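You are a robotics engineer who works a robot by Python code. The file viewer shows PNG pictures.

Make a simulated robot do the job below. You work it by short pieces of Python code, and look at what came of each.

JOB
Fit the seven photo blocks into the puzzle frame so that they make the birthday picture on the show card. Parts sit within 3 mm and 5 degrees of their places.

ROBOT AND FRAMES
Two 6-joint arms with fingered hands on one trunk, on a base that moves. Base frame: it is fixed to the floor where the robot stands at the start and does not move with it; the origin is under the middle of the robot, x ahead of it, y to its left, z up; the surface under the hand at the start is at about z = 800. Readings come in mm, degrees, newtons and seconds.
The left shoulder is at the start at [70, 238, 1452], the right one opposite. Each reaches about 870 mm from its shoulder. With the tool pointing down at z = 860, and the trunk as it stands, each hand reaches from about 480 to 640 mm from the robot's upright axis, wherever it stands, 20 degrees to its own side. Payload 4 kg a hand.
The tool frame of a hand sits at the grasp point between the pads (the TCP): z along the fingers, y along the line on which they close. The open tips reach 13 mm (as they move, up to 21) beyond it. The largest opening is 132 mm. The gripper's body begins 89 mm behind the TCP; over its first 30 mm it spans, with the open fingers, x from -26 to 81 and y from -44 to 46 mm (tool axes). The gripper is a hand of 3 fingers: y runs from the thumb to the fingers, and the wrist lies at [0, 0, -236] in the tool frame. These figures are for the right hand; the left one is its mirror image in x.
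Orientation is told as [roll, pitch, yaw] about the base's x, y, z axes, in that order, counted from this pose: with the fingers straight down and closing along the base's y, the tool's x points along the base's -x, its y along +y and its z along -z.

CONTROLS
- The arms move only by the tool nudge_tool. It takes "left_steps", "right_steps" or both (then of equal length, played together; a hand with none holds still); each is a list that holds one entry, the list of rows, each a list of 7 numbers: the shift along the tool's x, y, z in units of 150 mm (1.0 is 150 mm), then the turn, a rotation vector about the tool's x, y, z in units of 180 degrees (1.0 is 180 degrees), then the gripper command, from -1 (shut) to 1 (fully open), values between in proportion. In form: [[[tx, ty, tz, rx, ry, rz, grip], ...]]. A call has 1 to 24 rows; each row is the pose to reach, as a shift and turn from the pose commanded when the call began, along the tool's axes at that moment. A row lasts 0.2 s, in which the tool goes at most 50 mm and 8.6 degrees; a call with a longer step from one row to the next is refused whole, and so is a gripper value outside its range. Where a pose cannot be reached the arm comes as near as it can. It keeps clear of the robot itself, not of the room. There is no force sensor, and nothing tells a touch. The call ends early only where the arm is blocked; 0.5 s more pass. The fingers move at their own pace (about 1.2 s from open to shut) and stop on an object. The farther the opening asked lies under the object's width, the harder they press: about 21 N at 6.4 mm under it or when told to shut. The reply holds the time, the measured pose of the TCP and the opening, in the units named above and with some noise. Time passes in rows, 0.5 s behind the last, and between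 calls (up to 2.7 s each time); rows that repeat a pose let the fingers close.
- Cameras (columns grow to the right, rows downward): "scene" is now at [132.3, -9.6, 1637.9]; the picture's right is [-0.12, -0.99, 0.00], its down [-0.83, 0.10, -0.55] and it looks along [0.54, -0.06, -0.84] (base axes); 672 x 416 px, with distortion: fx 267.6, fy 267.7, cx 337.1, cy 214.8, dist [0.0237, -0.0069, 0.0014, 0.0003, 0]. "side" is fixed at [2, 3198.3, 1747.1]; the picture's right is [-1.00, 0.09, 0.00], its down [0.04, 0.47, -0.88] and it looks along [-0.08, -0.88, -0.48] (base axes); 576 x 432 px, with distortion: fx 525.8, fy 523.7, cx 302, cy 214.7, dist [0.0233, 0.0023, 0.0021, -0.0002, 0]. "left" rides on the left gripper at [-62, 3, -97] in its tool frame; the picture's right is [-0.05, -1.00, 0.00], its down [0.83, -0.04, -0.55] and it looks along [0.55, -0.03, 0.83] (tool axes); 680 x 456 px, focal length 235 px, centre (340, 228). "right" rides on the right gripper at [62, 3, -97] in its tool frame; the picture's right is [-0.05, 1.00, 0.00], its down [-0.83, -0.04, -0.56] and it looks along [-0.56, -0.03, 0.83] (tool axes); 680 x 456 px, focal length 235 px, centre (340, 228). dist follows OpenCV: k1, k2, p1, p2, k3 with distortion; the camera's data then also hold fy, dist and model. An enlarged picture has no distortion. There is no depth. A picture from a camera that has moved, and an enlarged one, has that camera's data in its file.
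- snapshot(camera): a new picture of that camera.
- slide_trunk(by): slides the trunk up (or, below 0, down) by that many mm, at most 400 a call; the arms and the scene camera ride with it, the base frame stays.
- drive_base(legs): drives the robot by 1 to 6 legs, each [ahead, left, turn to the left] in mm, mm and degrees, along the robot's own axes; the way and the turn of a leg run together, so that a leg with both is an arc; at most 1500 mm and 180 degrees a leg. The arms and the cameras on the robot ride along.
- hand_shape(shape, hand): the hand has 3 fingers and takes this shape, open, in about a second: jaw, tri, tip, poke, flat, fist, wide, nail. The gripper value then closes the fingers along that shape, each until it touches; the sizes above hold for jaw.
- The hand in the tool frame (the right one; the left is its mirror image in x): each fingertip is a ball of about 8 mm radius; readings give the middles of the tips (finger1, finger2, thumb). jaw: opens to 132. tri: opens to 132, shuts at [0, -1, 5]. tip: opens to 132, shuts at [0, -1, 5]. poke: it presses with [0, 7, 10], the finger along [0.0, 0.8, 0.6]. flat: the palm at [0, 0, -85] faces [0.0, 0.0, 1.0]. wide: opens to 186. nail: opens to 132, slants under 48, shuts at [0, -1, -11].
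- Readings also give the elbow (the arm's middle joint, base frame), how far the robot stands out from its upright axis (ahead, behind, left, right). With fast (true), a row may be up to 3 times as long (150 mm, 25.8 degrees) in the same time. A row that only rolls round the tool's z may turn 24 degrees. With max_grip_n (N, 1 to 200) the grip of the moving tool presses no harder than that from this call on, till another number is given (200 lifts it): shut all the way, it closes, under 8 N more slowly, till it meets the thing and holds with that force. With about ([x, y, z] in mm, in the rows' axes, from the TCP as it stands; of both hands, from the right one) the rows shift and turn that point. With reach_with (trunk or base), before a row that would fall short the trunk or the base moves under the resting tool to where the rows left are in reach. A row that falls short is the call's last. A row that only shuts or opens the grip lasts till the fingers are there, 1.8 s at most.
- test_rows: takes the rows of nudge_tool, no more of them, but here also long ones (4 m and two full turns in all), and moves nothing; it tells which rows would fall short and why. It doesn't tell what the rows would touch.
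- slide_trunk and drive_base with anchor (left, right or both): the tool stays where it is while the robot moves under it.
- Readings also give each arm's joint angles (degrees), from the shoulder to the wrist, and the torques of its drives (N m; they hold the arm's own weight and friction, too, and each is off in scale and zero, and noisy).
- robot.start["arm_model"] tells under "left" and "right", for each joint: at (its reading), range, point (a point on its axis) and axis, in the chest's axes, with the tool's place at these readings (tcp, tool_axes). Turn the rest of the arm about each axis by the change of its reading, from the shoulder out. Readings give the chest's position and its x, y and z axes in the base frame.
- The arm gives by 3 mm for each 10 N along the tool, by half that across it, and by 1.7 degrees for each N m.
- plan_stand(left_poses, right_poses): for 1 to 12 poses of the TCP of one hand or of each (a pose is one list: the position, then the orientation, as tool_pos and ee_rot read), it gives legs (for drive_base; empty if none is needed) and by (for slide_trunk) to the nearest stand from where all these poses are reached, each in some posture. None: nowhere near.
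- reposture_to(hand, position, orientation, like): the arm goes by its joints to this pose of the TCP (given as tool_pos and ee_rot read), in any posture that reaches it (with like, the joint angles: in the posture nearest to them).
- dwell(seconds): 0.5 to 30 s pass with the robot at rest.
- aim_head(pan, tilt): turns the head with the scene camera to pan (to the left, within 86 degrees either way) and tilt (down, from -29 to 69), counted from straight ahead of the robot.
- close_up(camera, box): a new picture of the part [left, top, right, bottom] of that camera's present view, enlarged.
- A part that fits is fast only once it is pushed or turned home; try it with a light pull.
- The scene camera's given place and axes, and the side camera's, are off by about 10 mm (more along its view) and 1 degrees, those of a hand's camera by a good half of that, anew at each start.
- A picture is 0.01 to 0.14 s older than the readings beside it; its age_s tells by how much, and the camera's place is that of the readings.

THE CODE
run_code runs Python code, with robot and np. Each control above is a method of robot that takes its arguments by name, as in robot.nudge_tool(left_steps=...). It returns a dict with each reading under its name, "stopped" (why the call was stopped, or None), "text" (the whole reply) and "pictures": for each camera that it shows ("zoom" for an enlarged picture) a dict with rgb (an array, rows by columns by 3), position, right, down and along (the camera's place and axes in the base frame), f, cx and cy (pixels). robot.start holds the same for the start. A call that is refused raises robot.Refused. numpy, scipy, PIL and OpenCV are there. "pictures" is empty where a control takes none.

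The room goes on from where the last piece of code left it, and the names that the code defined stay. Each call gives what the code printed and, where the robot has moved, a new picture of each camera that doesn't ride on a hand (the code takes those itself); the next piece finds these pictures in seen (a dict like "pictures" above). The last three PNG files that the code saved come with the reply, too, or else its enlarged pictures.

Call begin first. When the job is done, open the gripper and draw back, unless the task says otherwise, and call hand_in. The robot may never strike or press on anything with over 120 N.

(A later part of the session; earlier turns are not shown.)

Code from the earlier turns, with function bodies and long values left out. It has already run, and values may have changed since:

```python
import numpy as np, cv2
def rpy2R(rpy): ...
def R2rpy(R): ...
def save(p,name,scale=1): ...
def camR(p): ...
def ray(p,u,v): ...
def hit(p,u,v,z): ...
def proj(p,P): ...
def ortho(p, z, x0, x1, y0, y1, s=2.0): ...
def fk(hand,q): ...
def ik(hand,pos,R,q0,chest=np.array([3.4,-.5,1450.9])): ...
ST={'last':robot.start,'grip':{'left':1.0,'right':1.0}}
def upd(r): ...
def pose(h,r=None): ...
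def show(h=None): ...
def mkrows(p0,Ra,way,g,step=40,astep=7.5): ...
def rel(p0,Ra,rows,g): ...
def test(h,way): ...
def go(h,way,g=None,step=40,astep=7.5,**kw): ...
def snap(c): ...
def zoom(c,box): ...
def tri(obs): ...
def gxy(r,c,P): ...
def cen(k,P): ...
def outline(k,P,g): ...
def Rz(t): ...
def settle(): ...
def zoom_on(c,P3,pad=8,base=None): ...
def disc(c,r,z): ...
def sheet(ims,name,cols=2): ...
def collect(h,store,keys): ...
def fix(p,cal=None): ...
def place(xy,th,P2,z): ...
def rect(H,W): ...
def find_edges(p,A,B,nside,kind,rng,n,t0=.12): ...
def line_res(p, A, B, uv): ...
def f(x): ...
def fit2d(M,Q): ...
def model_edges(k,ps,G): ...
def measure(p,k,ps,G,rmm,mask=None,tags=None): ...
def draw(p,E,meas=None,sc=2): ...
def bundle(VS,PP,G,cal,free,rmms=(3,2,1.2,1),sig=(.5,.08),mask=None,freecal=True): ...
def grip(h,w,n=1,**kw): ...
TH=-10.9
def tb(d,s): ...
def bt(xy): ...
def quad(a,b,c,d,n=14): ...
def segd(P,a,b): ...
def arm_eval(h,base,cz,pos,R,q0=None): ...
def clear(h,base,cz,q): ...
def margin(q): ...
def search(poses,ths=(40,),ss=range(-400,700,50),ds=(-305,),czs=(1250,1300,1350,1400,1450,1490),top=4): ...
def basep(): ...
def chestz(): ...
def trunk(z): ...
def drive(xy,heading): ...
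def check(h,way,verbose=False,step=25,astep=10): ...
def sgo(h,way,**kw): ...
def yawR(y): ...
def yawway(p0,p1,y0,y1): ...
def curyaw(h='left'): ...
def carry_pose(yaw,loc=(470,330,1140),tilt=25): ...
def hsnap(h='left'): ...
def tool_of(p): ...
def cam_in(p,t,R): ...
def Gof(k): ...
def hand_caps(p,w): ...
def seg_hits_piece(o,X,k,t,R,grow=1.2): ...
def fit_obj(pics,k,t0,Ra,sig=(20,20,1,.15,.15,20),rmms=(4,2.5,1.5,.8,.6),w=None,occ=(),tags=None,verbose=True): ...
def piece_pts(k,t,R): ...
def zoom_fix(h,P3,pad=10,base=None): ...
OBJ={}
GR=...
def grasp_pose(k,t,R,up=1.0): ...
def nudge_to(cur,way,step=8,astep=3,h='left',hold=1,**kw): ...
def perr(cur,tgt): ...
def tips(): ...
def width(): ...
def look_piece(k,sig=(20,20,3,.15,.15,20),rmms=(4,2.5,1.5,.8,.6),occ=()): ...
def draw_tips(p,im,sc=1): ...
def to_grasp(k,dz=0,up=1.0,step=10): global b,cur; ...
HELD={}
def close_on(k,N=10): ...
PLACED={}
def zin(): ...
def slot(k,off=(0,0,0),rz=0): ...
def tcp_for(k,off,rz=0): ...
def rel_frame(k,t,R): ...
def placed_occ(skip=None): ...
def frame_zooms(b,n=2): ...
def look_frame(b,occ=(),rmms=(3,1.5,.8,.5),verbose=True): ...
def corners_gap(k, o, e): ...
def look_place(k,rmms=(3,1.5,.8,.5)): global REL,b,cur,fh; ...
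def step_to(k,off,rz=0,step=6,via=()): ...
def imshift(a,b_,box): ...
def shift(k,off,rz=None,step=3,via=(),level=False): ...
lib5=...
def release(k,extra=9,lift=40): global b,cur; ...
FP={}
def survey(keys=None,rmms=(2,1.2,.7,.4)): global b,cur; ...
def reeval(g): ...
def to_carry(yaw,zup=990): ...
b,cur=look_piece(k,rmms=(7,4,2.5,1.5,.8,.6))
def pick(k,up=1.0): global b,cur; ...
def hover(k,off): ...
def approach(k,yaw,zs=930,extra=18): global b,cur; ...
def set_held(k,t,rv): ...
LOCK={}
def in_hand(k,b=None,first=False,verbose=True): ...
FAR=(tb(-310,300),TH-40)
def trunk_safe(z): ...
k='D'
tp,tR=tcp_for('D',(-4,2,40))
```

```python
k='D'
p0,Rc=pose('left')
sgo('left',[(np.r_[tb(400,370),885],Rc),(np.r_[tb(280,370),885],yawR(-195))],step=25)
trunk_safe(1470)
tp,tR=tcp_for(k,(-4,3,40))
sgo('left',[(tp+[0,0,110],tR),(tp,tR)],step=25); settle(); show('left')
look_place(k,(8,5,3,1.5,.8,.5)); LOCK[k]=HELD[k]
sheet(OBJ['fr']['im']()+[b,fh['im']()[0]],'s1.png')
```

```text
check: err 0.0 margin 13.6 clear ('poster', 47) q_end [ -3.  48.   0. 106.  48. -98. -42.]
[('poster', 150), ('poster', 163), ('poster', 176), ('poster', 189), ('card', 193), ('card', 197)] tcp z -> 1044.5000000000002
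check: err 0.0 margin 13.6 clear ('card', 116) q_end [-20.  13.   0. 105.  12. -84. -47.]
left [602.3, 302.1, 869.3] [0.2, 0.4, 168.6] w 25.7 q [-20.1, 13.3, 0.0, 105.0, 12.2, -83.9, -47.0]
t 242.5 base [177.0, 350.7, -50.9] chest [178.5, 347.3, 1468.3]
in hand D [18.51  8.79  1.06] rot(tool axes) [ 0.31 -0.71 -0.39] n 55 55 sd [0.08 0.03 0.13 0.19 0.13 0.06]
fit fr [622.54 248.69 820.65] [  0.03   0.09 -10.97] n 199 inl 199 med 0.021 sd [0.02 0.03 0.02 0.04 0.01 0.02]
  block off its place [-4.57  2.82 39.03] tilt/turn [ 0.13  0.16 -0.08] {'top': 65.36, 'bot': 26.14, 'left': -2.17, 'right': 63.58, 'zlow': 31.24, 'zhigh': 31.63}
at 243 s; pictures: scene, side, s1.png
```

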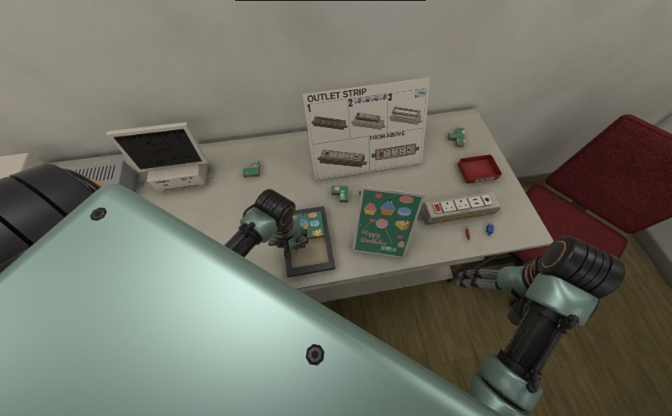

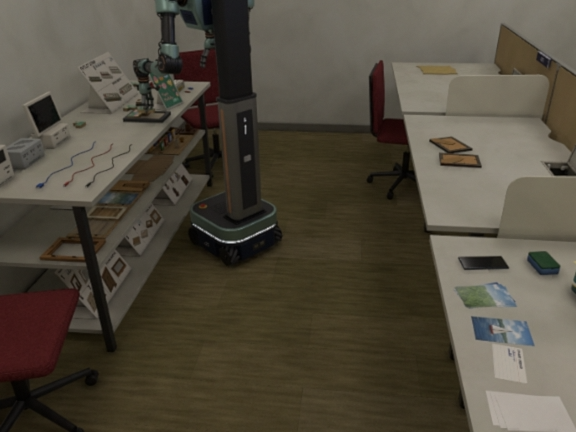

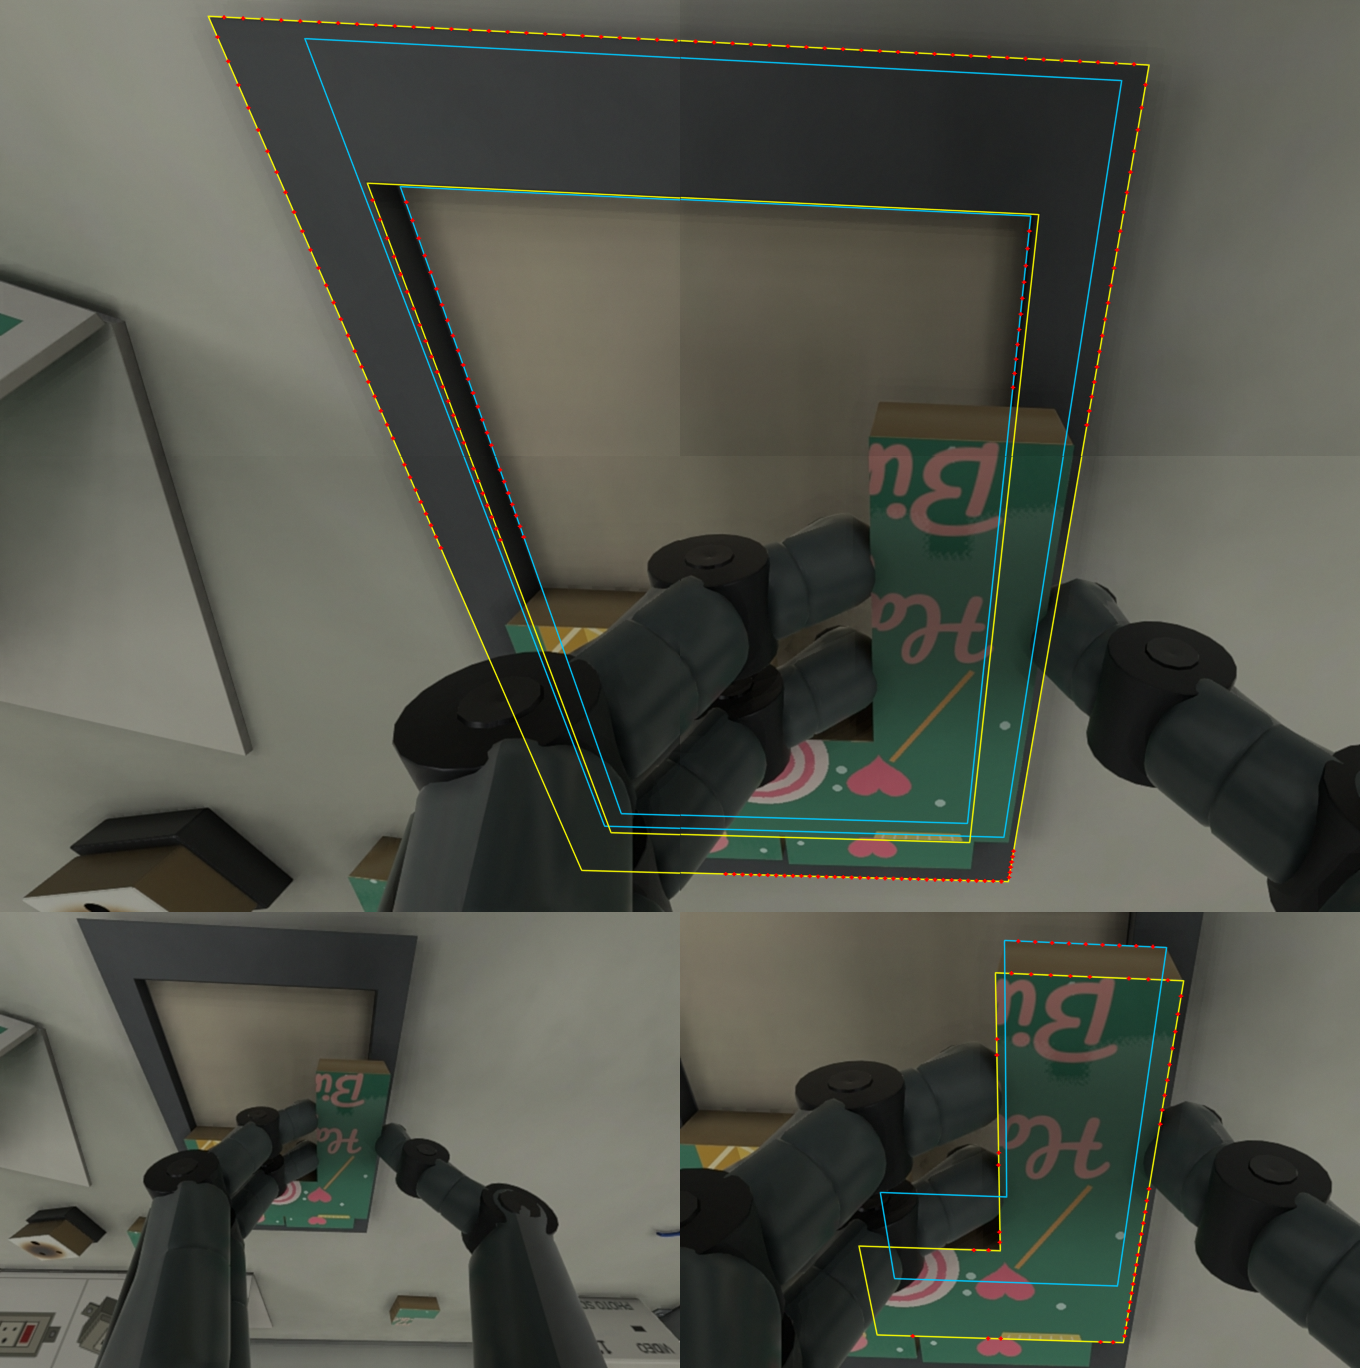

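```python
shift(k,(-4.2,2.5,22),step=6)
shift(k,(-4,2.2,10.5),rz=0,step=4)
shift(k,(-4,-0.5,10),rz=0,step=2)
sheet([b,fh['im']()[0]],'s1.png')
```

```text
in hand D [18.49  8.8   1.06] rot(tool axes) [ 0.53 -0.78 -0.39] n 48 47 sd [0.07 0.03 0.1  0.14 0.11 0.06]
fit fr [621.72 247.25 819.98] [  0.01  -0.03 -10.94] n 203 inl 203 med 0.015 sd [0.03 0.03 0.02 0.05 0.02 0.01]
  block off its place [-3.78  2.51 23.02] tilt/turn [ 0.33  0.21 -0.07] {'top': 64.59, 'bot': 26.92, 'left': -1.9, 'right': 63.33, 'zlow': 15.07, 'zhigh': 15.74}
in hand D [18.49  8.78  1.05] rot(tool axes) [ 0.43 -0.75 -0.38] n 48 47 sd [0.07 0.03 0.09 0.13 0.13 0.06]
fit fr [622.17 248.39 819.58] [  0.06   0.15 -10.92] n 202 inl 202 med 0.031 sd [0.02 0.03 0.03 0.06 0.02 0.01]
  block off its place [-4.54  2.3  10.72] tilt/turn [ 0.11  0.1  -0.11] {'top': 65.3, 'bot': 26.19, 'left': -1.66, 'right': 63.03, 'zlow': 2.98, 'zhigh': 3.25}
in hand D [18.5   8.74  1.05] rot(tool axes) [ 0.34 -0.77 -0.48] n 50 48 sd [0.07 0.03 0.1  0.14 0.14 0.06]
fit fr [623.2  247.89 818.96] [ -0.02   0.05 -11.05] n 175 inl 175 med 0.017 sd [0.05 0.03 0.02 0.05 0.02 0.01]
  block off its place [-3.64 -0.02  9.93] tilt/turn [0.16 0.21 0.02] {'top': 64.46, 'bot': 27.06, 'left': 0.72, 'right': 60.81, 'zlow': 2.1, 'zhigh': 2.58}
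at 247 s; pictures: scene, side, s1.png
```

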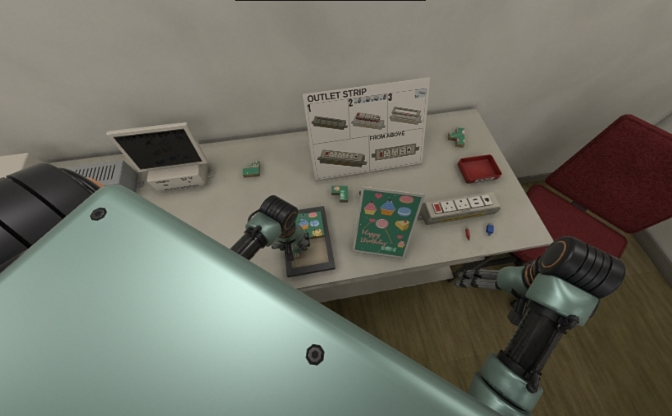

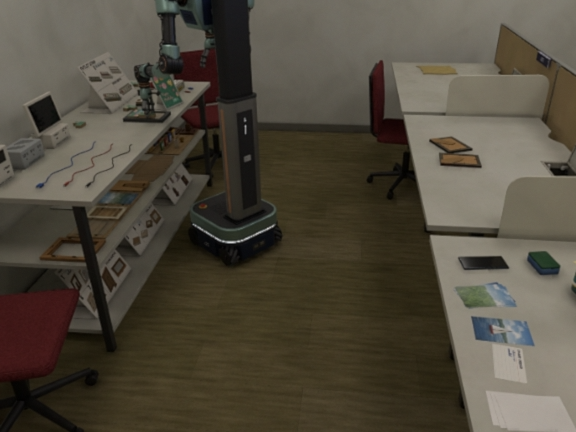

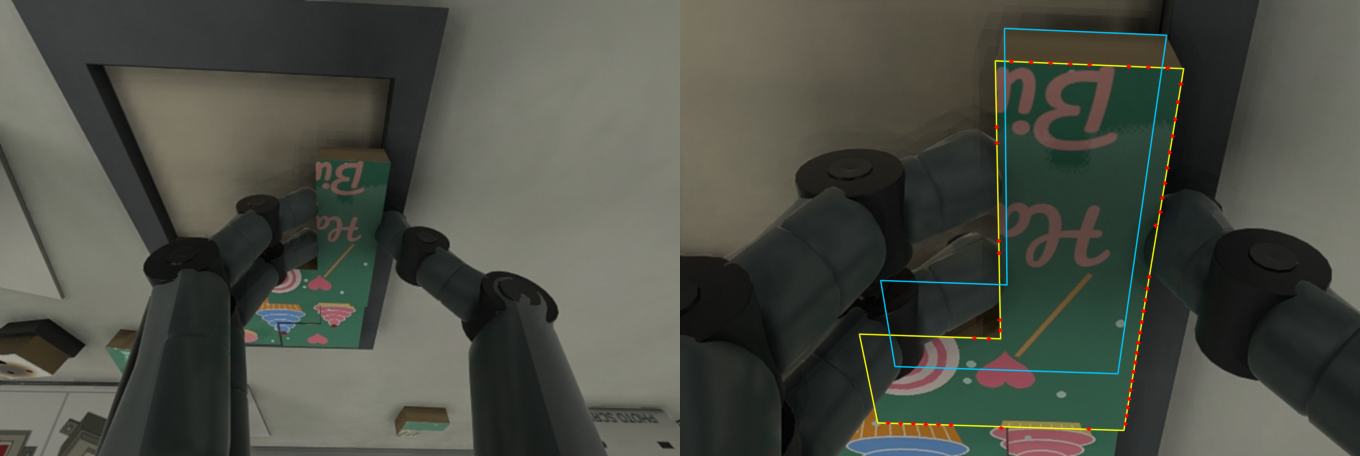

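```python
shift(k,(-3.8,-0.7,2.5),via=[(-3.8,-0.7,9)],step=2)
assert REL[0][2]<4.2 and abs(REL[1][:2]).max()<1.5
shift(k,(-1.2,0.1,2.3),step=1.5)
shift(k,(1.0,0.4,2.2),step=1)
sheet([b,fh['im']()[0]],'s1.png')
```

```text
in hand D [18.46  8.74  1.03] rot(tool axes) [ 0.04 -0.88 -0.48] n 50 48 sd [0.07 0.03 0.1  0.13 0.12 0.06]
fit fr [621.88 248.01 819.49] [ -0.04   0.04 -10.97] n 137 inl 137 med 0.017 sd [0.37 0.05 0.07 0.07 0.05 0.02]
  block off its place [-3.51 -0.74  3.43] tilt/turn [-0.05  0.33  0.06] {'top': 64.35, 'bot': 27.13, 'left': 1.49, 'right': 60.02, 'zlow': -4.41, 'zhigh': -3.86}
in hand D [18.47  8.99  1.01] rot(tool axes) [ 0.56 -0.84 -0.44] n 48 47 sd [0.07 0.03 0.1  0.16 0.14 0.06]
fit fr [622.48 248.23 820.45] [ -0.02   0.1  -10.98] n 162 inl 162 med 0.021 sd [0.29 0.04 0.06 0.05 0.04 0.02]
  block off its place [-1.7  -0.61  3.16] tilt/turn [0.59 0.35 0.08] {'top': 62.53, 'bot': 28.93, 'left': 1.15, 'right': 60.36, 'zlow': -5.05, 'zhigh': -3.89}
in hand D [18.45  9.21  1.1 ] rot(tool axes) [ 0.56 -1.   -0.39] n 48 48 sd [0.07 0.03 0.1  0.14 0.13 0.06]
fit fr [623.57 248.19 819.31] [ -0.06   0.04 -10.97] n 139 inl 139 med 0.02 sd [0.37 0.05 0.07 0.07 0.05 0.02]
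  block off its place [-0.45 -0.55  3.07] tilt/turn [0.71 0.56 0.09] {'top': 61.34, 'bot': 30.12, 'left': 1.04, 'right': 60.46, 'zlow': -5.36, 'zhigh': -3.75}
at 253 s; pictures: scene, side, s1.png
```

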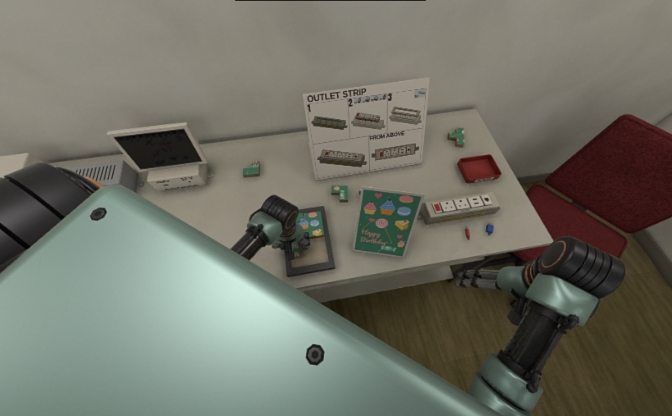

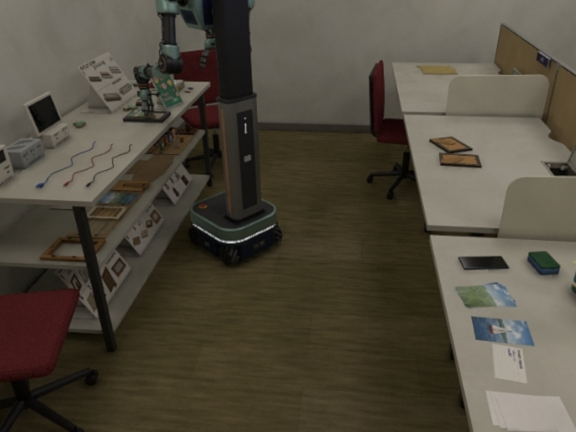

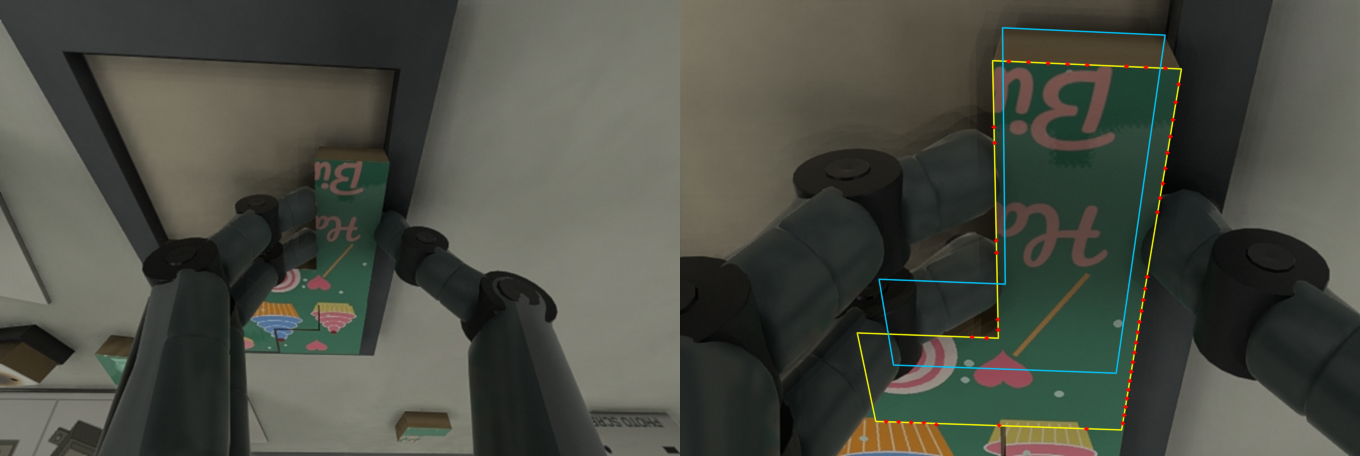

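```python
lib5=lib5.replace("if c<.02: continue","if c<-.045: continue").replace("if c<-.03: kind='up'","if c<-.08: kind='up'"); open('lib5.py','w').write(lib5); exec(lib5)
print(ST['last']['left_joint torques'])
shift(k,REL[0]+np.array([-1.0,-0.9,2.8]),step=1.5)
print(ST['last']['left_joint torques'])
sheet(OBJ['fr']['im'](),'s1.png')
```

```text
[2.67, 3.91, -0.91, 4.0, -0.55, 0.91, 0.04]
in hand D [18.5   8.87  1.27] rot(tool axes) [ 0.34 -1.12 -0.26] n 48 45 sd [0.07 0.04 0.1  0.18 0.17 0.06]
fit fr [621.54 248.41 819.31] [  0.05   0.04 -10.87] n 181 inl 181 med 0.016 sd [0.02 0.04 0.03 0.07 0.03 0.01]
  block off its place [ 0.52 -0.48  3.51] tilt/turn [ 0.31  0.56 -0.21] {'top': 60.34, 'bot': 31.09, 'left': 0.96, 'right': 60.26, 'zlow': -4.66, 'zhigh': -3.45}
[2.48, 2.88, -0.85, 4.72, -0.03, 0.32, 0.13]
at 255 s; pictures: scene, side, s1.png
```

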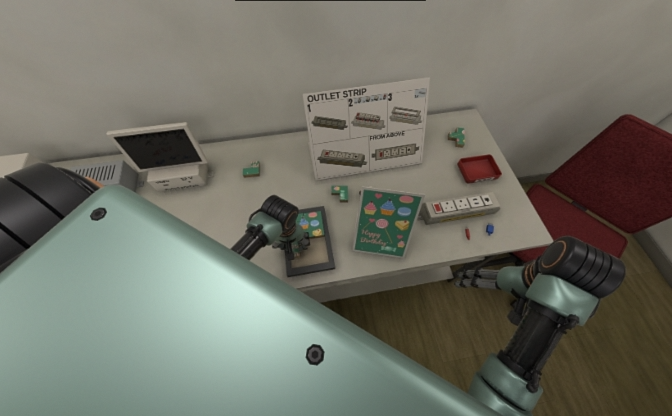

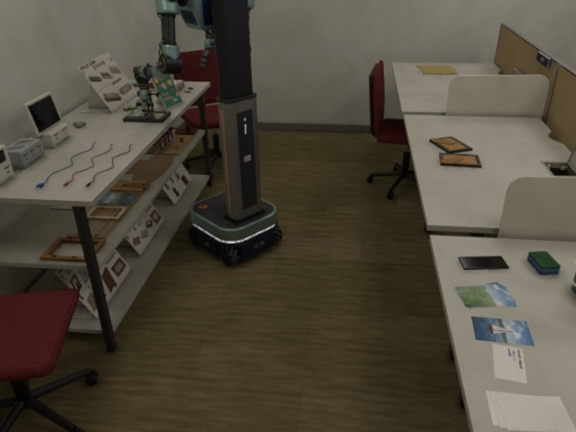

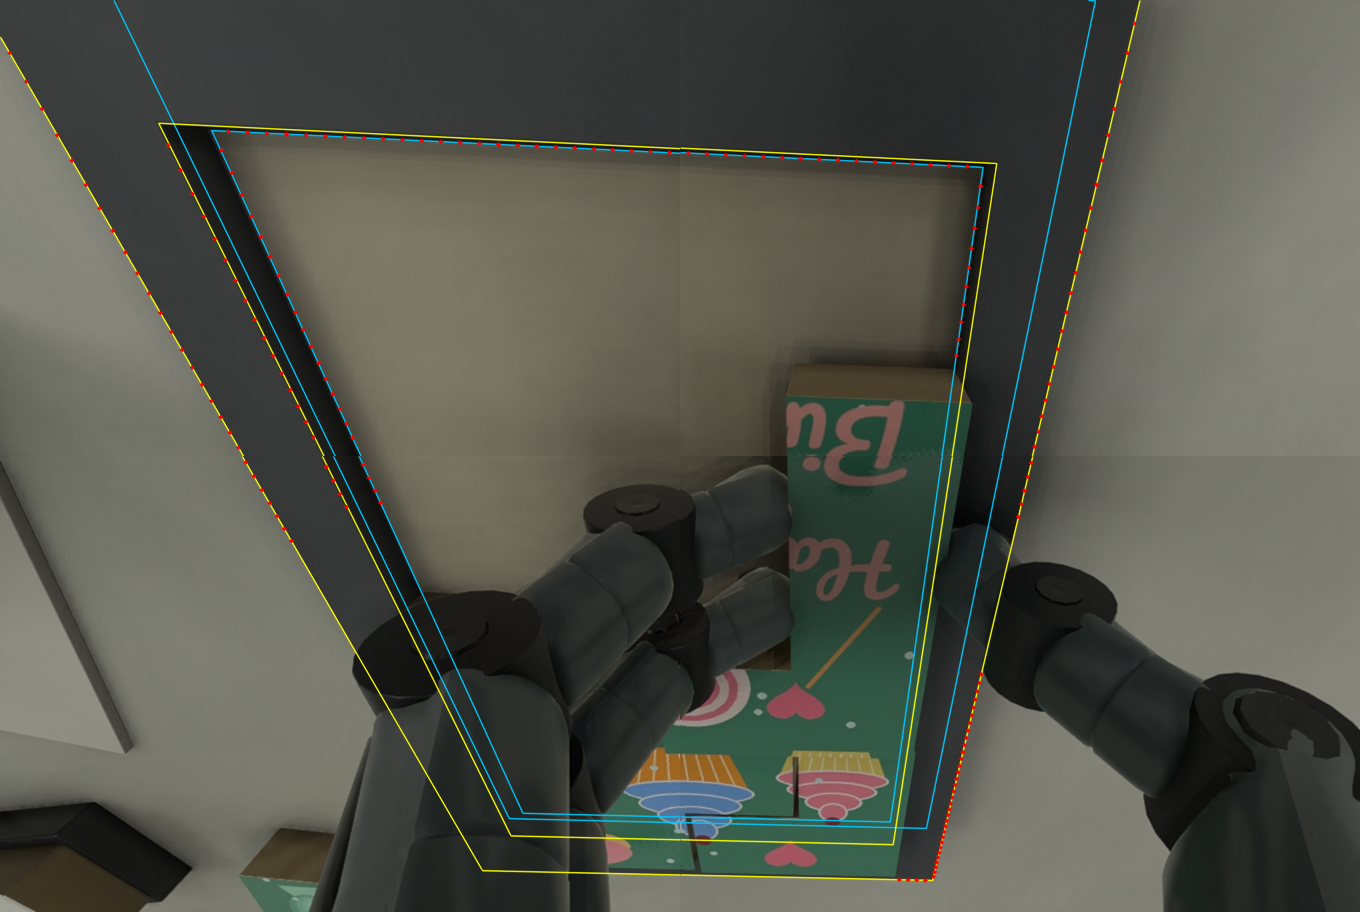

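```python
shift(k,REL[0]+np.array([0.5,0.6,1.0]),step=1)
print(ST['last']['left_joint torques'])
PLACED['B']=np.array([.4,-.2,0]); PLACED['C']=np.array([-.2,-.5,0])
release(k)
sheet([b,FP['D']['im']()[0],FP['C']['im']()[0],zoom('scene',[270,195,360,285])],'s1.png')
```

```text
in hand D [18.5   8.75  1.21] rot(tool axes) [ 0.24 -0.97 -0.12] n 45 44 sd [0.08 0.04 0.1  0.18 0.18 0.06]
fit fr [622.4  247.93 819.49] [  0.    -0.01 -10.94] n 206 inl 206 med 0.017 sd [0.02 0.03 0.02 0.05 0.01 0.01]
  block off its place [1.37 0.38 3.89] tilt/turn [ 0.08  0.44 -0.35] {'top': 59.4, 'bot': 31.96, 'left': 0.04, 'right': 60.95, 'zlow': -4.05, 'zhigh': -3.28}
[2.89, 3.38, -0.81, 5.73, -0.07, 0.21, 0.12]
fit fr [622.47 247.85 819.45] [  0.01   0.   -10.93] n 187 inl 187 med 0.016 sd [0.02 0.03 0.03 0.06 0.02 0.01]
  D off [0.35 0.2  0.07] rot [-0.03 -0.06 -0.29] n 53 52 sd [0.09 0.04 0.11 0.35 0.34 0.07]
fit fr [622.61 248.68 819.77] [  0.01   0.05 -10.88] n 262 inl 262 med 0.019 sd [0.02 0.02 0.02 0.04 0.01 0.01]
  A off [0.54 0.69 0.1 ] rot [ 0.05 -0.14 -0.05] n 46 46 sd [0.26 0.07 0.17 0.19 0.49 0.11]
  B off [ 0.4 -0.2 -0. ] rot [0. 0. 0.] n 0 0 sd [3.  3.  1.  0.7 0.7 3. ]
  C off [-0.64 -0.02 -0.08] rot [-0.01  0.   -1.06] n 14 14 sd [1.24 0.55 0.91 0.46 0.69 0.52]
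  D off [0.35 0.2  0.11] rot [-0.06 -0.09 -0.3 ] n 53 52 sd [0.08 0.04 0.15 0.41 0.42 0.07]
at 260 s; pictures: scene, side, s1.png
```

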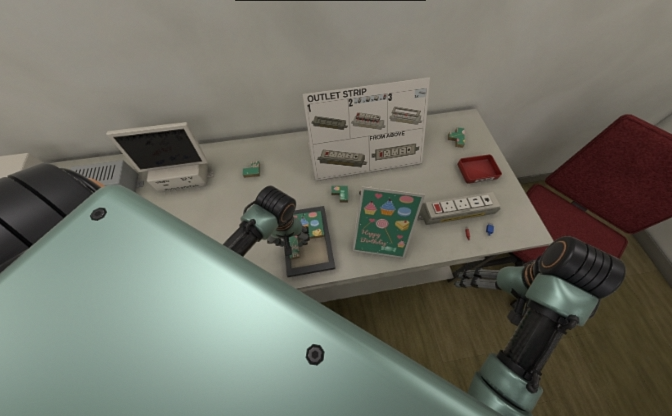

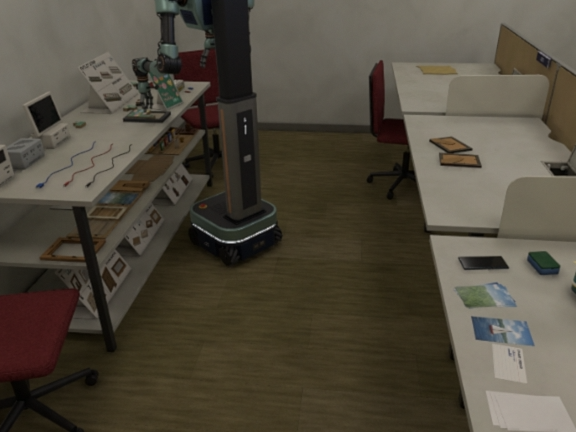

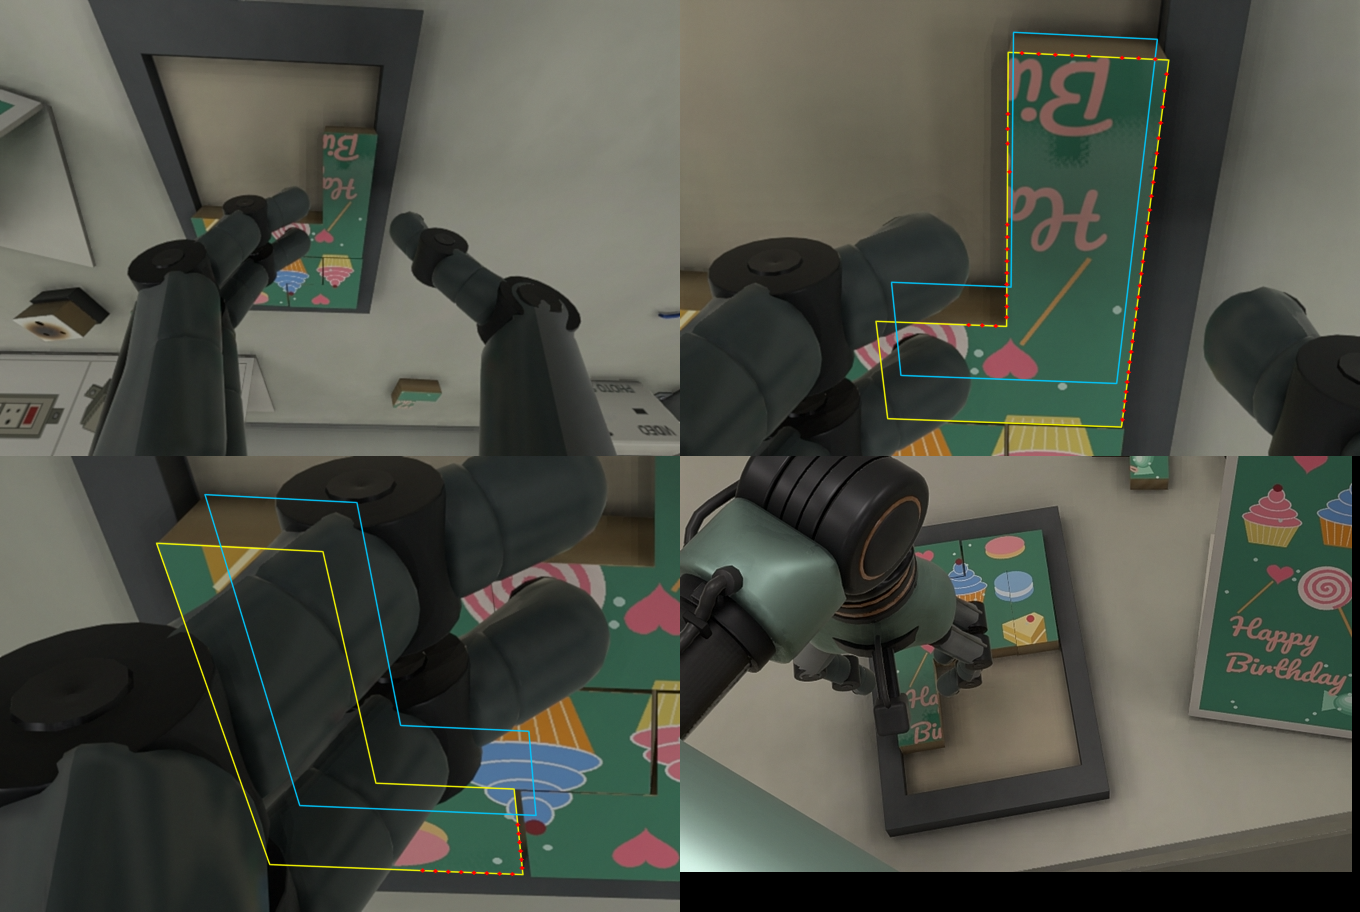

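```python
grip('left',132)
def fl(v): F=OBJ['fr']; return F['t']+F['R']@np.array(v,float)
def fyaw(): return OBJ['fr']['e'][2]
sgo('left',yawway(pose('left')[0],fl((45,-5,75)),curyaw(),fyaw()-90),step=25); settle(); show('left')
survey(); print(tips())
sheet([b,FP['D']['im']()[0],FP['C']['im']()[0],FP['B']['im']()[0]],'s1.png')
```

```text
check: err 0.0 margin 24.2 clear ('card', 80) q_end [ -3.  12.   0.  94.  12. -91.  41.]
left [666.5, 236.4, 895.1] [0.0, 0.1, -100.8] w 131.6 q [-4.1, 12.7, 0.0, 95.4, 12.6, -91.1, 41.4]
t 265.0 base [177.0, 350.7, -50.9] chest [179.6, 347.7, 1469.9]
fit fr [623.49 247.88 819.87] [ -0.1   -0.06 -11.  ] n 317 inl 317 med 0.021 sd [0.03 0.01 0.02 0.03 0.02 0.01]
  A off [0.74 0.64 0.04] rot [ 0.04 -0.06 -0.1 ] n 46 46 sd [0.26 0.37 0.71 0.47 0.19 0.14]
  B off [0.49 0.05 0.02] rot [-0.02 -0.01 -0.98] n 11 11 sd [0.28 0.69 0.97 0.69 0.69 0.43]
  C off [-0.81 -0.04 -0.03] rot [ 0.16 -0.22 -1.15] n 59 59 sd [0.08 0.02 0.14 0.39 0.4  0.05]
  D off [ 0.14  0.54 -0.46] rot [ 0.03  0.21 -0.12] n 55 53 sd [0.17 0.38 0.51 0.26 0.16 0.15]
[[-12.2  73.9   5.2]
 [ 11.3  73.9   4.5]
 [  0.2 -75.9   4.7]]
at 265 s; pictures: scene, side, s1.png
```

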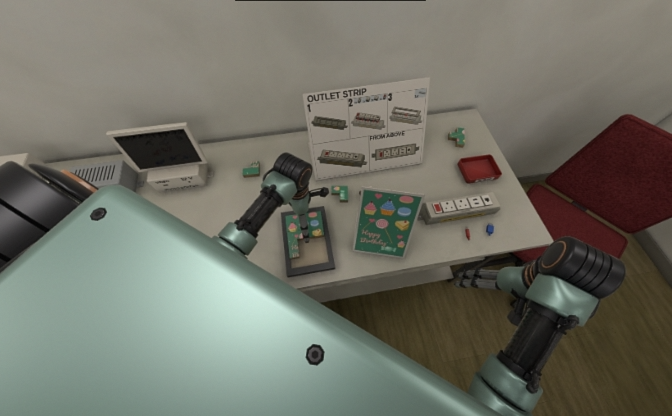

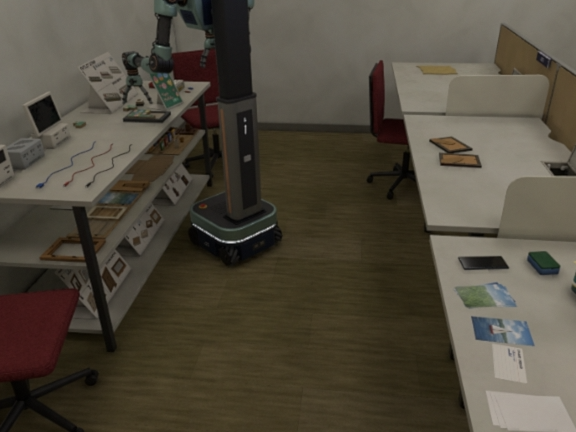

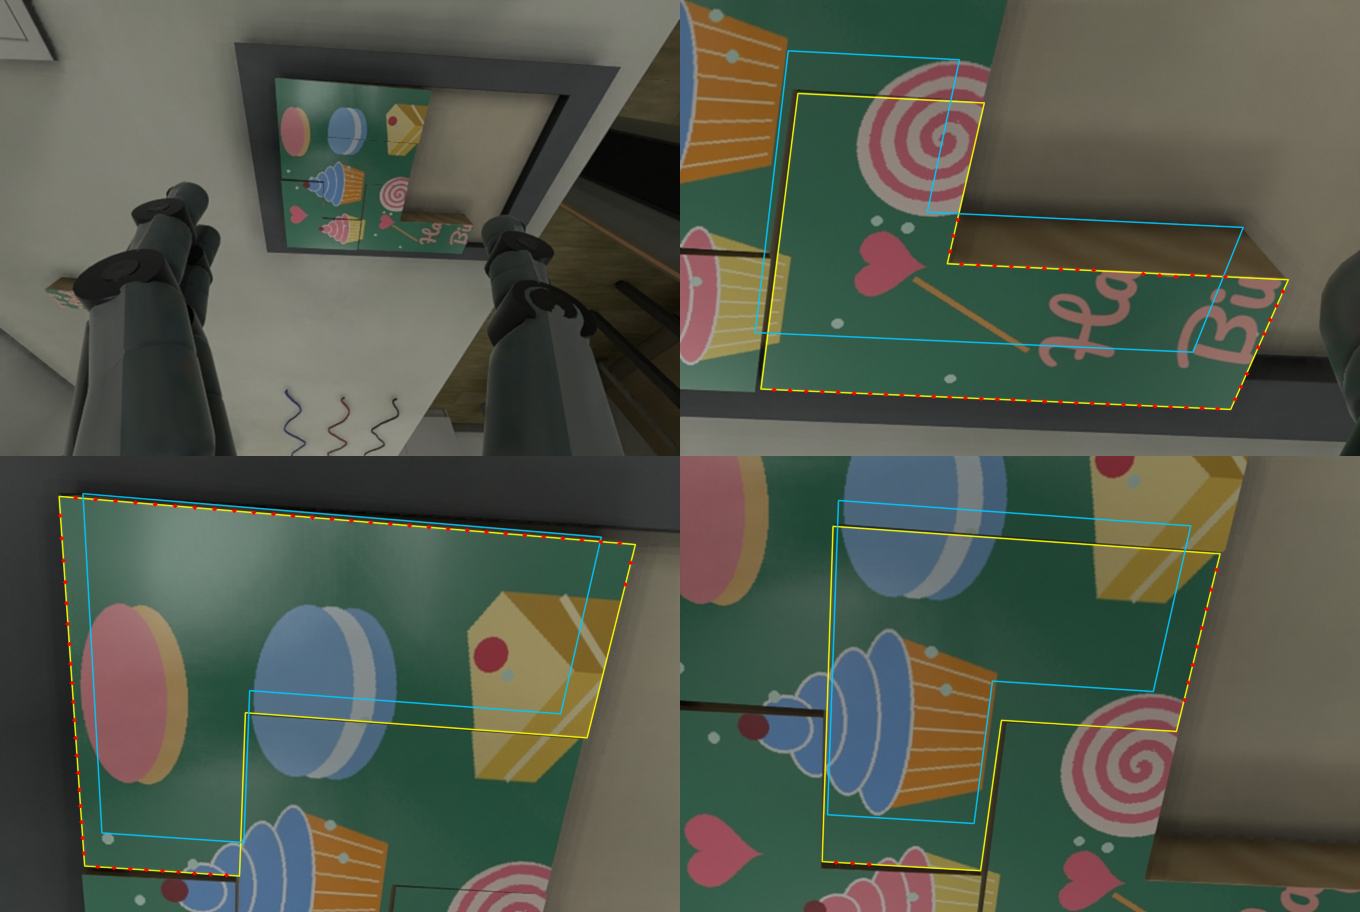

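```python
def survey(keys=None,rmms=(1.5,1.0,.6,.4),flat=True):
    global b,cur
    b=hsnap(); cur=tool_of(b); F=look_frame(b,rmms=(4,2.5,1.5,.8,.5),verbose=False)
    if F['inl']<120 or F['sd'][:2].max()>.2: print('weak frame fit',F['inl'],F['sd'].round(2))
    for k in (keys or list(PLACED)):
        v=PLACED[k]; t,R=slot(k,np.r_[v[:2],0],v[2]); z=zoom_fix('left',piece_pts(k,t,R),base=b)
        if z is None: print(' ',k,'not in view'); continue
        f=fit_obj([z],k,t,R,sig=(1.5,1.5,.05,.02,.02,1.5) if flat else (3,3,1,.7,.7,3),rmms=rmms,w=width(),occ=placed_occ(k),tags=['pt'],verbose=False); FP[k]=f
        o,e=rel_frame(k,f['t'],f['R']); print(' ',k,'off',o.round(2),'rot',e.round(2),'n',f['n'],f['inl'],'sd',f['sd'][[0,1,5]].round(2))
        if f['inl']>8 and f['inl']>.75*f['n']: PLACED[k]=np.r_[o[:2],e[2]]
TH_T=np.array([0,-75.3,4.5])
def thumb_at():
    F=OBJ['fr']; return F['R'].T@(cur[0]+cur[1]@TH_T-F['t'])
def thumb_to(way,yaw=None,step=6,keys=None):
    R=cur[1] if yaw is None else yawR(fyaw()+yaw)
    nudge_to(cur,[(fl(v)-R@TH_T,R) for v in way],step=step); settle(); survey(keys); print('thumb',thumb_at().round(2),'torq',ST['last']['left_joint torques'])
thumb_to([(-15,-44,45),(-15,-44,25)],yaw=-90,step=12,keys='C')
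thumb_to([(-14,-44,5)],keys='C')
thumb_to([(-9,-44,5)],step=2,keys='C')
sheet([draw_tips(b,b['rgb'].copy()),FP['C']['im']()[0]],'s1.png')
```

```text
C off [-0.74 -0.02 -0.  ] rot [ 0.   -0.   -1.15] n 59 59 sd [0.03 0.03 0.05]
thumb [-14.78 -43.9   24.24] torq [8.4, 2.72, -1.05, 5.7, 0.02, 0.05, 0.09]
  C off [-0.75 -0.03 -0.01] rot [ 0.   -0.   -1.16] n 59 59 sd [0.03 0.04 0.05]
thumb [-14.11 -44.8    5.48] torq [8.23, 2.21, -0.88, 5.69, 0.03, 0.12, 0.06]
  C off [ 0.93 -0.43  0.01] rot [ 0.   -0.   -0.08] n 59 59 sd [0.03 0.03 0.05]
thumb [ -9.   -43.72   4.68] torq [8.71, 2.11, -1.04, 5.69, -0.07, 0.23, 0.11]
at 271 s; pictures: scene, side, s1.png
```

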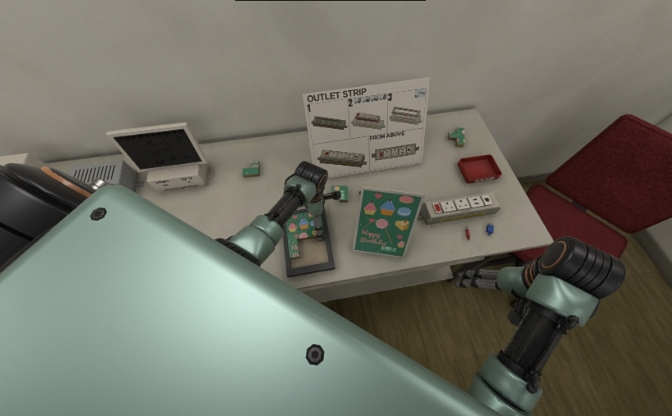

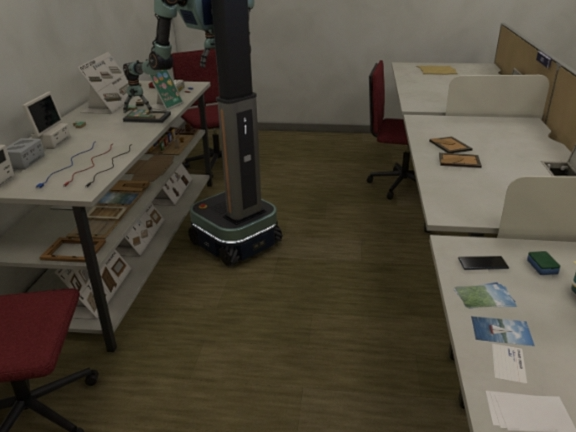

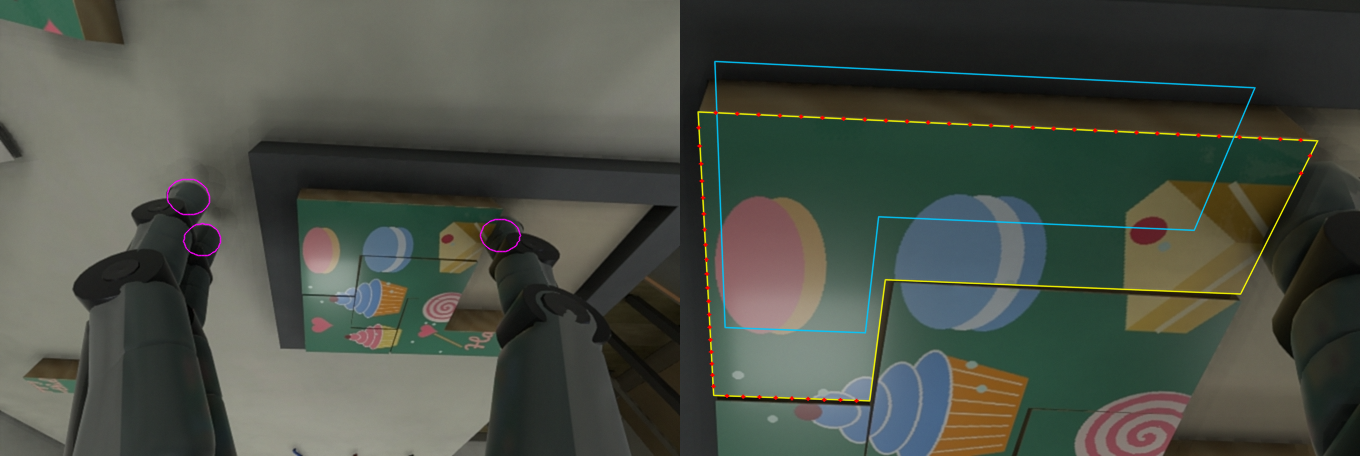

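```python
thumb_to([(-14,-44,5),(-14,-16,5)],step=7,keys='CBD')
thumb_to([(-9.8,-16,5)],step=1.5,keys='CBD')
thumb_to([(-14,-16,5),(-14,11,5)],step=7,keys='CBD')
thumb_to([(-9.8,11,5)],step=1.5,keys='CBD')
thumb_to([(-15,9,5),(-15,9,45)],step=8)
sheet([b,FP['D']['im']()[0],FP['C']['im']()[0],FP['B']['im']()[0]],'s1.png')
```

```text
C off [ 0.89 -0.46  0.  ] rot [ 0.   -0.   -0.02] n 59 59 sd [0.03 0.02 0.05]
  B off [0.46 0.04 0.  ] rot [-0.    0.   -0.92] n 11 11 sd [0.13 0.17 0.42]
  D off [ 0.39  0.09 -0.01] rot [-0.   -0.   -0.29] n 33 33 sd [0.1  0.09 0.14]
thumb [-13.71 -16.19   5.02] torq [7.96, 3.04, -1.06, 5.69, 0.05, 0.16, 0.09]
  C off [ 0.93 -0.47 -0.01] rot [ 0.   -0.   -0.03] n 59 59 sd [0.03 0.02 0.05]
  B off [ 0.57  0.01 -0.  ] rot [-0.    0.   -1.02] n 6 6 sd [0.19 0.19 0.5 ]
  D off [ 0.44  0.14 -0.01] rot [-0.    0.   -0.34] n 30 30 sd [0.1  0.09 0.15]
thumb [-10.18 -15.7    4.91] torq [8.02, 2.95, -1.0, 5.57, 0.03, 0.11, 0.15]
  C off [ 0.88 -0.55  0.01] rot [ 0.   -0.   -0.03] n 59 59 sd [0.03 0.02 0.04]
  B off [ 0.49  0.01 -0.  ] rot [-0.   -0.   -0.96] n 11 11 sd [0.13 0.16 0.41]
  D off [0.38 0.09 0.  ] rot [ 0.    0.   -0.33] n 24 24 sd [0.1  0.08 0.16]
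thumb [-13.84  10.86   5.29] torq [7.34, 3.71, -1.3, 5.77, 0.06, 0.15, 0.11]
  C off [ 0.95 -0.52 -0.  ] rot [ 0.   -0.   -0.01] n 59 59 sd [0.03 0.02 0.04]
  B off [ 0.57 -0.06 -0.  ] rot [ 0.   -0.   -0.88] n 13 13 sd [0.06 0.12 0.15]
  D off [0.43 0.07 0.  ] rot [ 0.    0.   -0.33] n 22 22 sd [0.11 0.08 0.17]
thumb [-9.58 10.8   5.13] torq [6.99, 3.29, -0.97, 5.75, 0.04, 0.19, 0.12]
  A off [0.75 0.63 0.02] rot [ 0.   -0.   -0.12] n 46 46 sd [0.03 0.04 0.08]
  B off [ 0.44 -0.    0.  ] rot [-0.    0.   -0.96] n 11 11 sd [0.11 0.14 0.37]
  C off [ 0.89 -0.56  0.01] rot [ 0.   -0.   -0.02] n 59 59 sd [0.03 0.02 0.04]
  D off [ 0.34  0.17 -0.  ] rot [-0.   -0.   -0.32] n 36 36 sd [0.08 0.05 0.09]
thumb [-14.78   9.57  44.66] torq [6.81, 3.69, -1.18, 5.79, 0.03, 0.16, 0.11]
at 280 s; pictures: scene, side, s1.png
```

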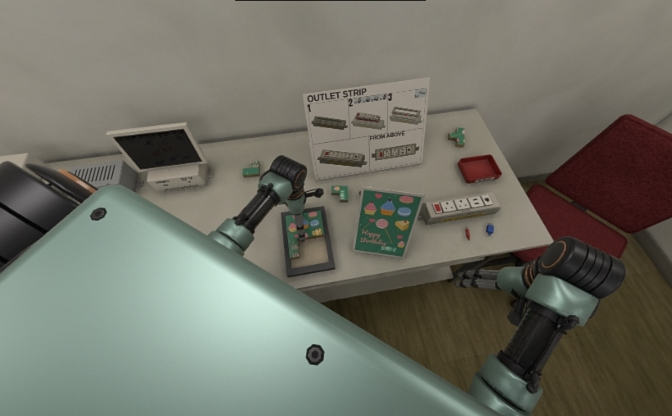

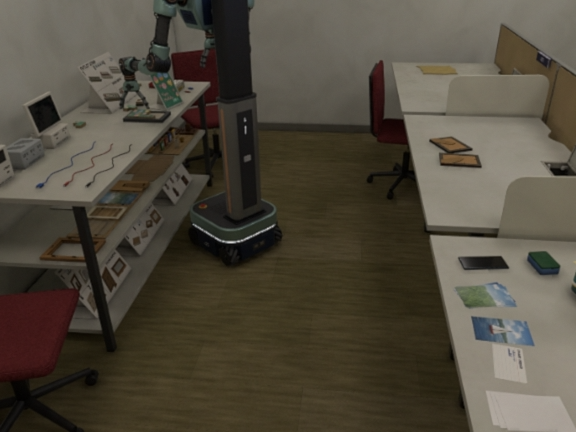

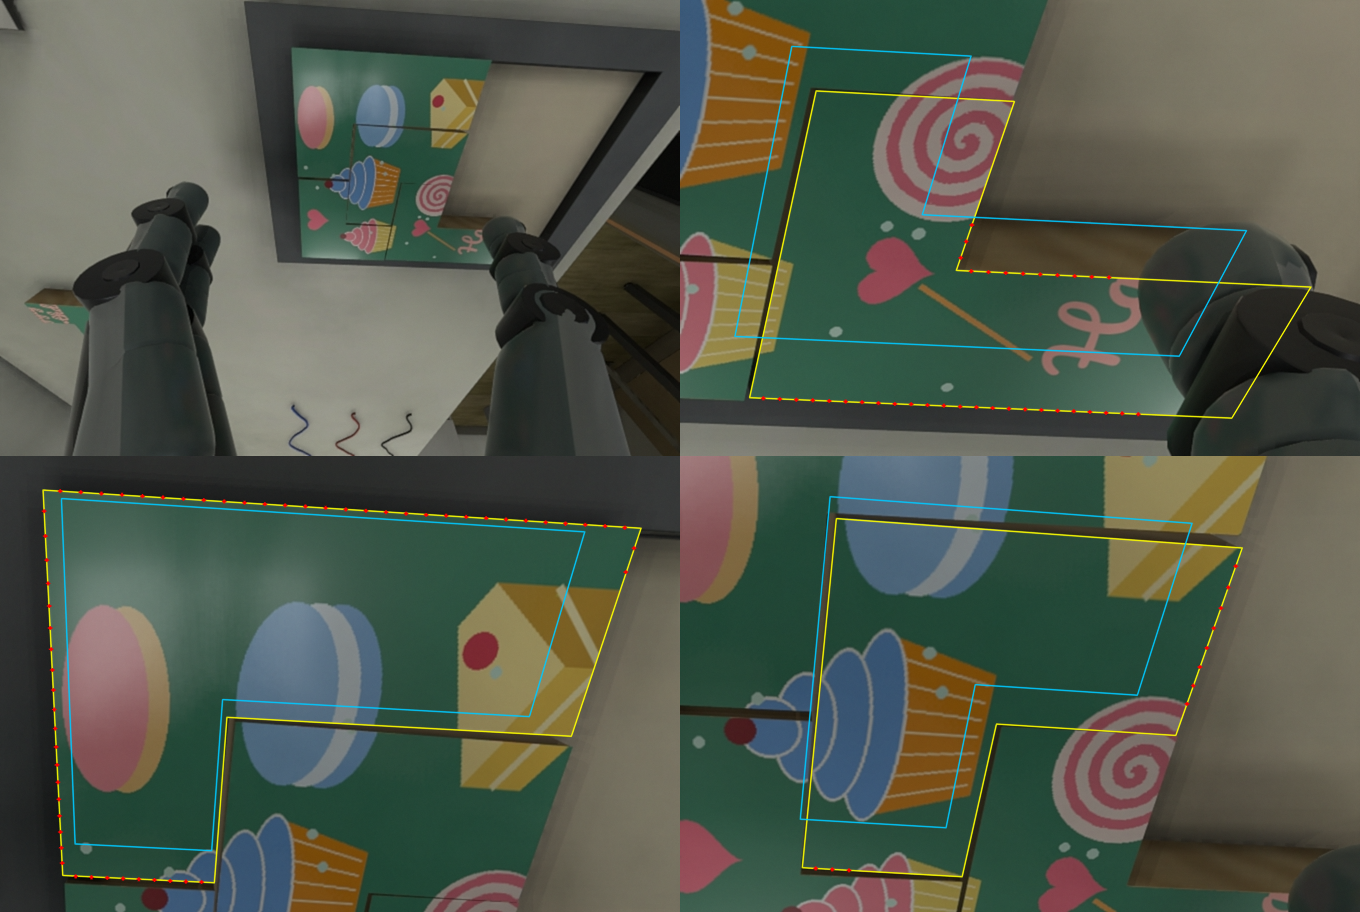

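```python
thumb_to([(-14,10,5)],step=8,keys='D')
thumb_to([(-8.6,10,5)],step=1.5,keys='BD')
thumb_to([(-14,10,5),(-14,-18,5)],step=7,keys='BD')
thumb_to([(-8.7,-18,5)],step=1.5,keys='B')
thumb_to([(-15,-18,5),(-15,-18,45)],step=8)
sheet([b,FP['D']['im']()[0],FP['C']['im']()[0],FP['B']['im']()[0]],'s1.png')
```

```text
D off [0.35 0.1  0.  ] rot [ 0.  -0.  -0.3] n 26 26 sd [0.1  0.08 0.15]
thumb [-14.53   9.44   5.51] torq [6.75, 3.72, -1.15, 5.78, 0.05, 0.09, 0.12]
  B off [ 0.59 -0.05 -0.  ] rot [-0.  0. -1.] n 11 11 sd [0.13 0.16 0.42]
  D off [ 0.64 -0.01  0.  ] rot [ 0.   -0.   -0.06] n 22 22 sd [0.11 0.08 0.17]
thumb [-9.    9.96  5.34] torq [6.83, 3.96, -1.08, 6.03, 0.04, 0.11, 0.12]
  B off [0.51 0.08 0.  ] rot [-0.   -0.   -1.13] n 10 10 sd [0.16 0.19 0.5 ]
  D off [ 0.6  -0.09 -0.02] rot [-0.01 -0.   -0.09] n 34 34 sd [0.1  0.09 0.14]
thumb [-13.55 -18.52   4.38] torq [7.51, 2.97, -1.03, 5.84, 0.06, 0.13, 0.11]
  B off [ 0.88 -0.03 -0.  ] rot [ 0.   -0.   -0.78] n 5 5 sd [0.21 0.21 0.6 ]
thumb [ -9.01 -17.85   5.21] torq [7.9, 2.76, -1.12, 5.91, 0.01, 0.17, 0.13]
  A off [0.77 0.64 0.  ] rot [ 0.   -0.   -0.12] n 46 46 sd [0.03 0.05 0.08]
  B off [ 0.81  0.03 -0.  ] rot [ 0.   -0.   -0.74] n 10 10 sd [0.14 0.16 0.44]
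  C off [ 0.91 -0.48 -0.  ] rot [ 0.   -0.   -0.01] n 59 59 sd [0.03 0.02 0.04]
  D off [ 0.57  0.04 -0.01] rot [-0.   -0.   -0.03] n 45 43 sd [0.08 0.06 0.08]
thumb [-14.83 -17.33  44.78] torq [7.4, 2.75, -1.15, 5.82, -0.04, 0.17, 0.12]
at 290 s; pictures: scene, side, s1.png
```

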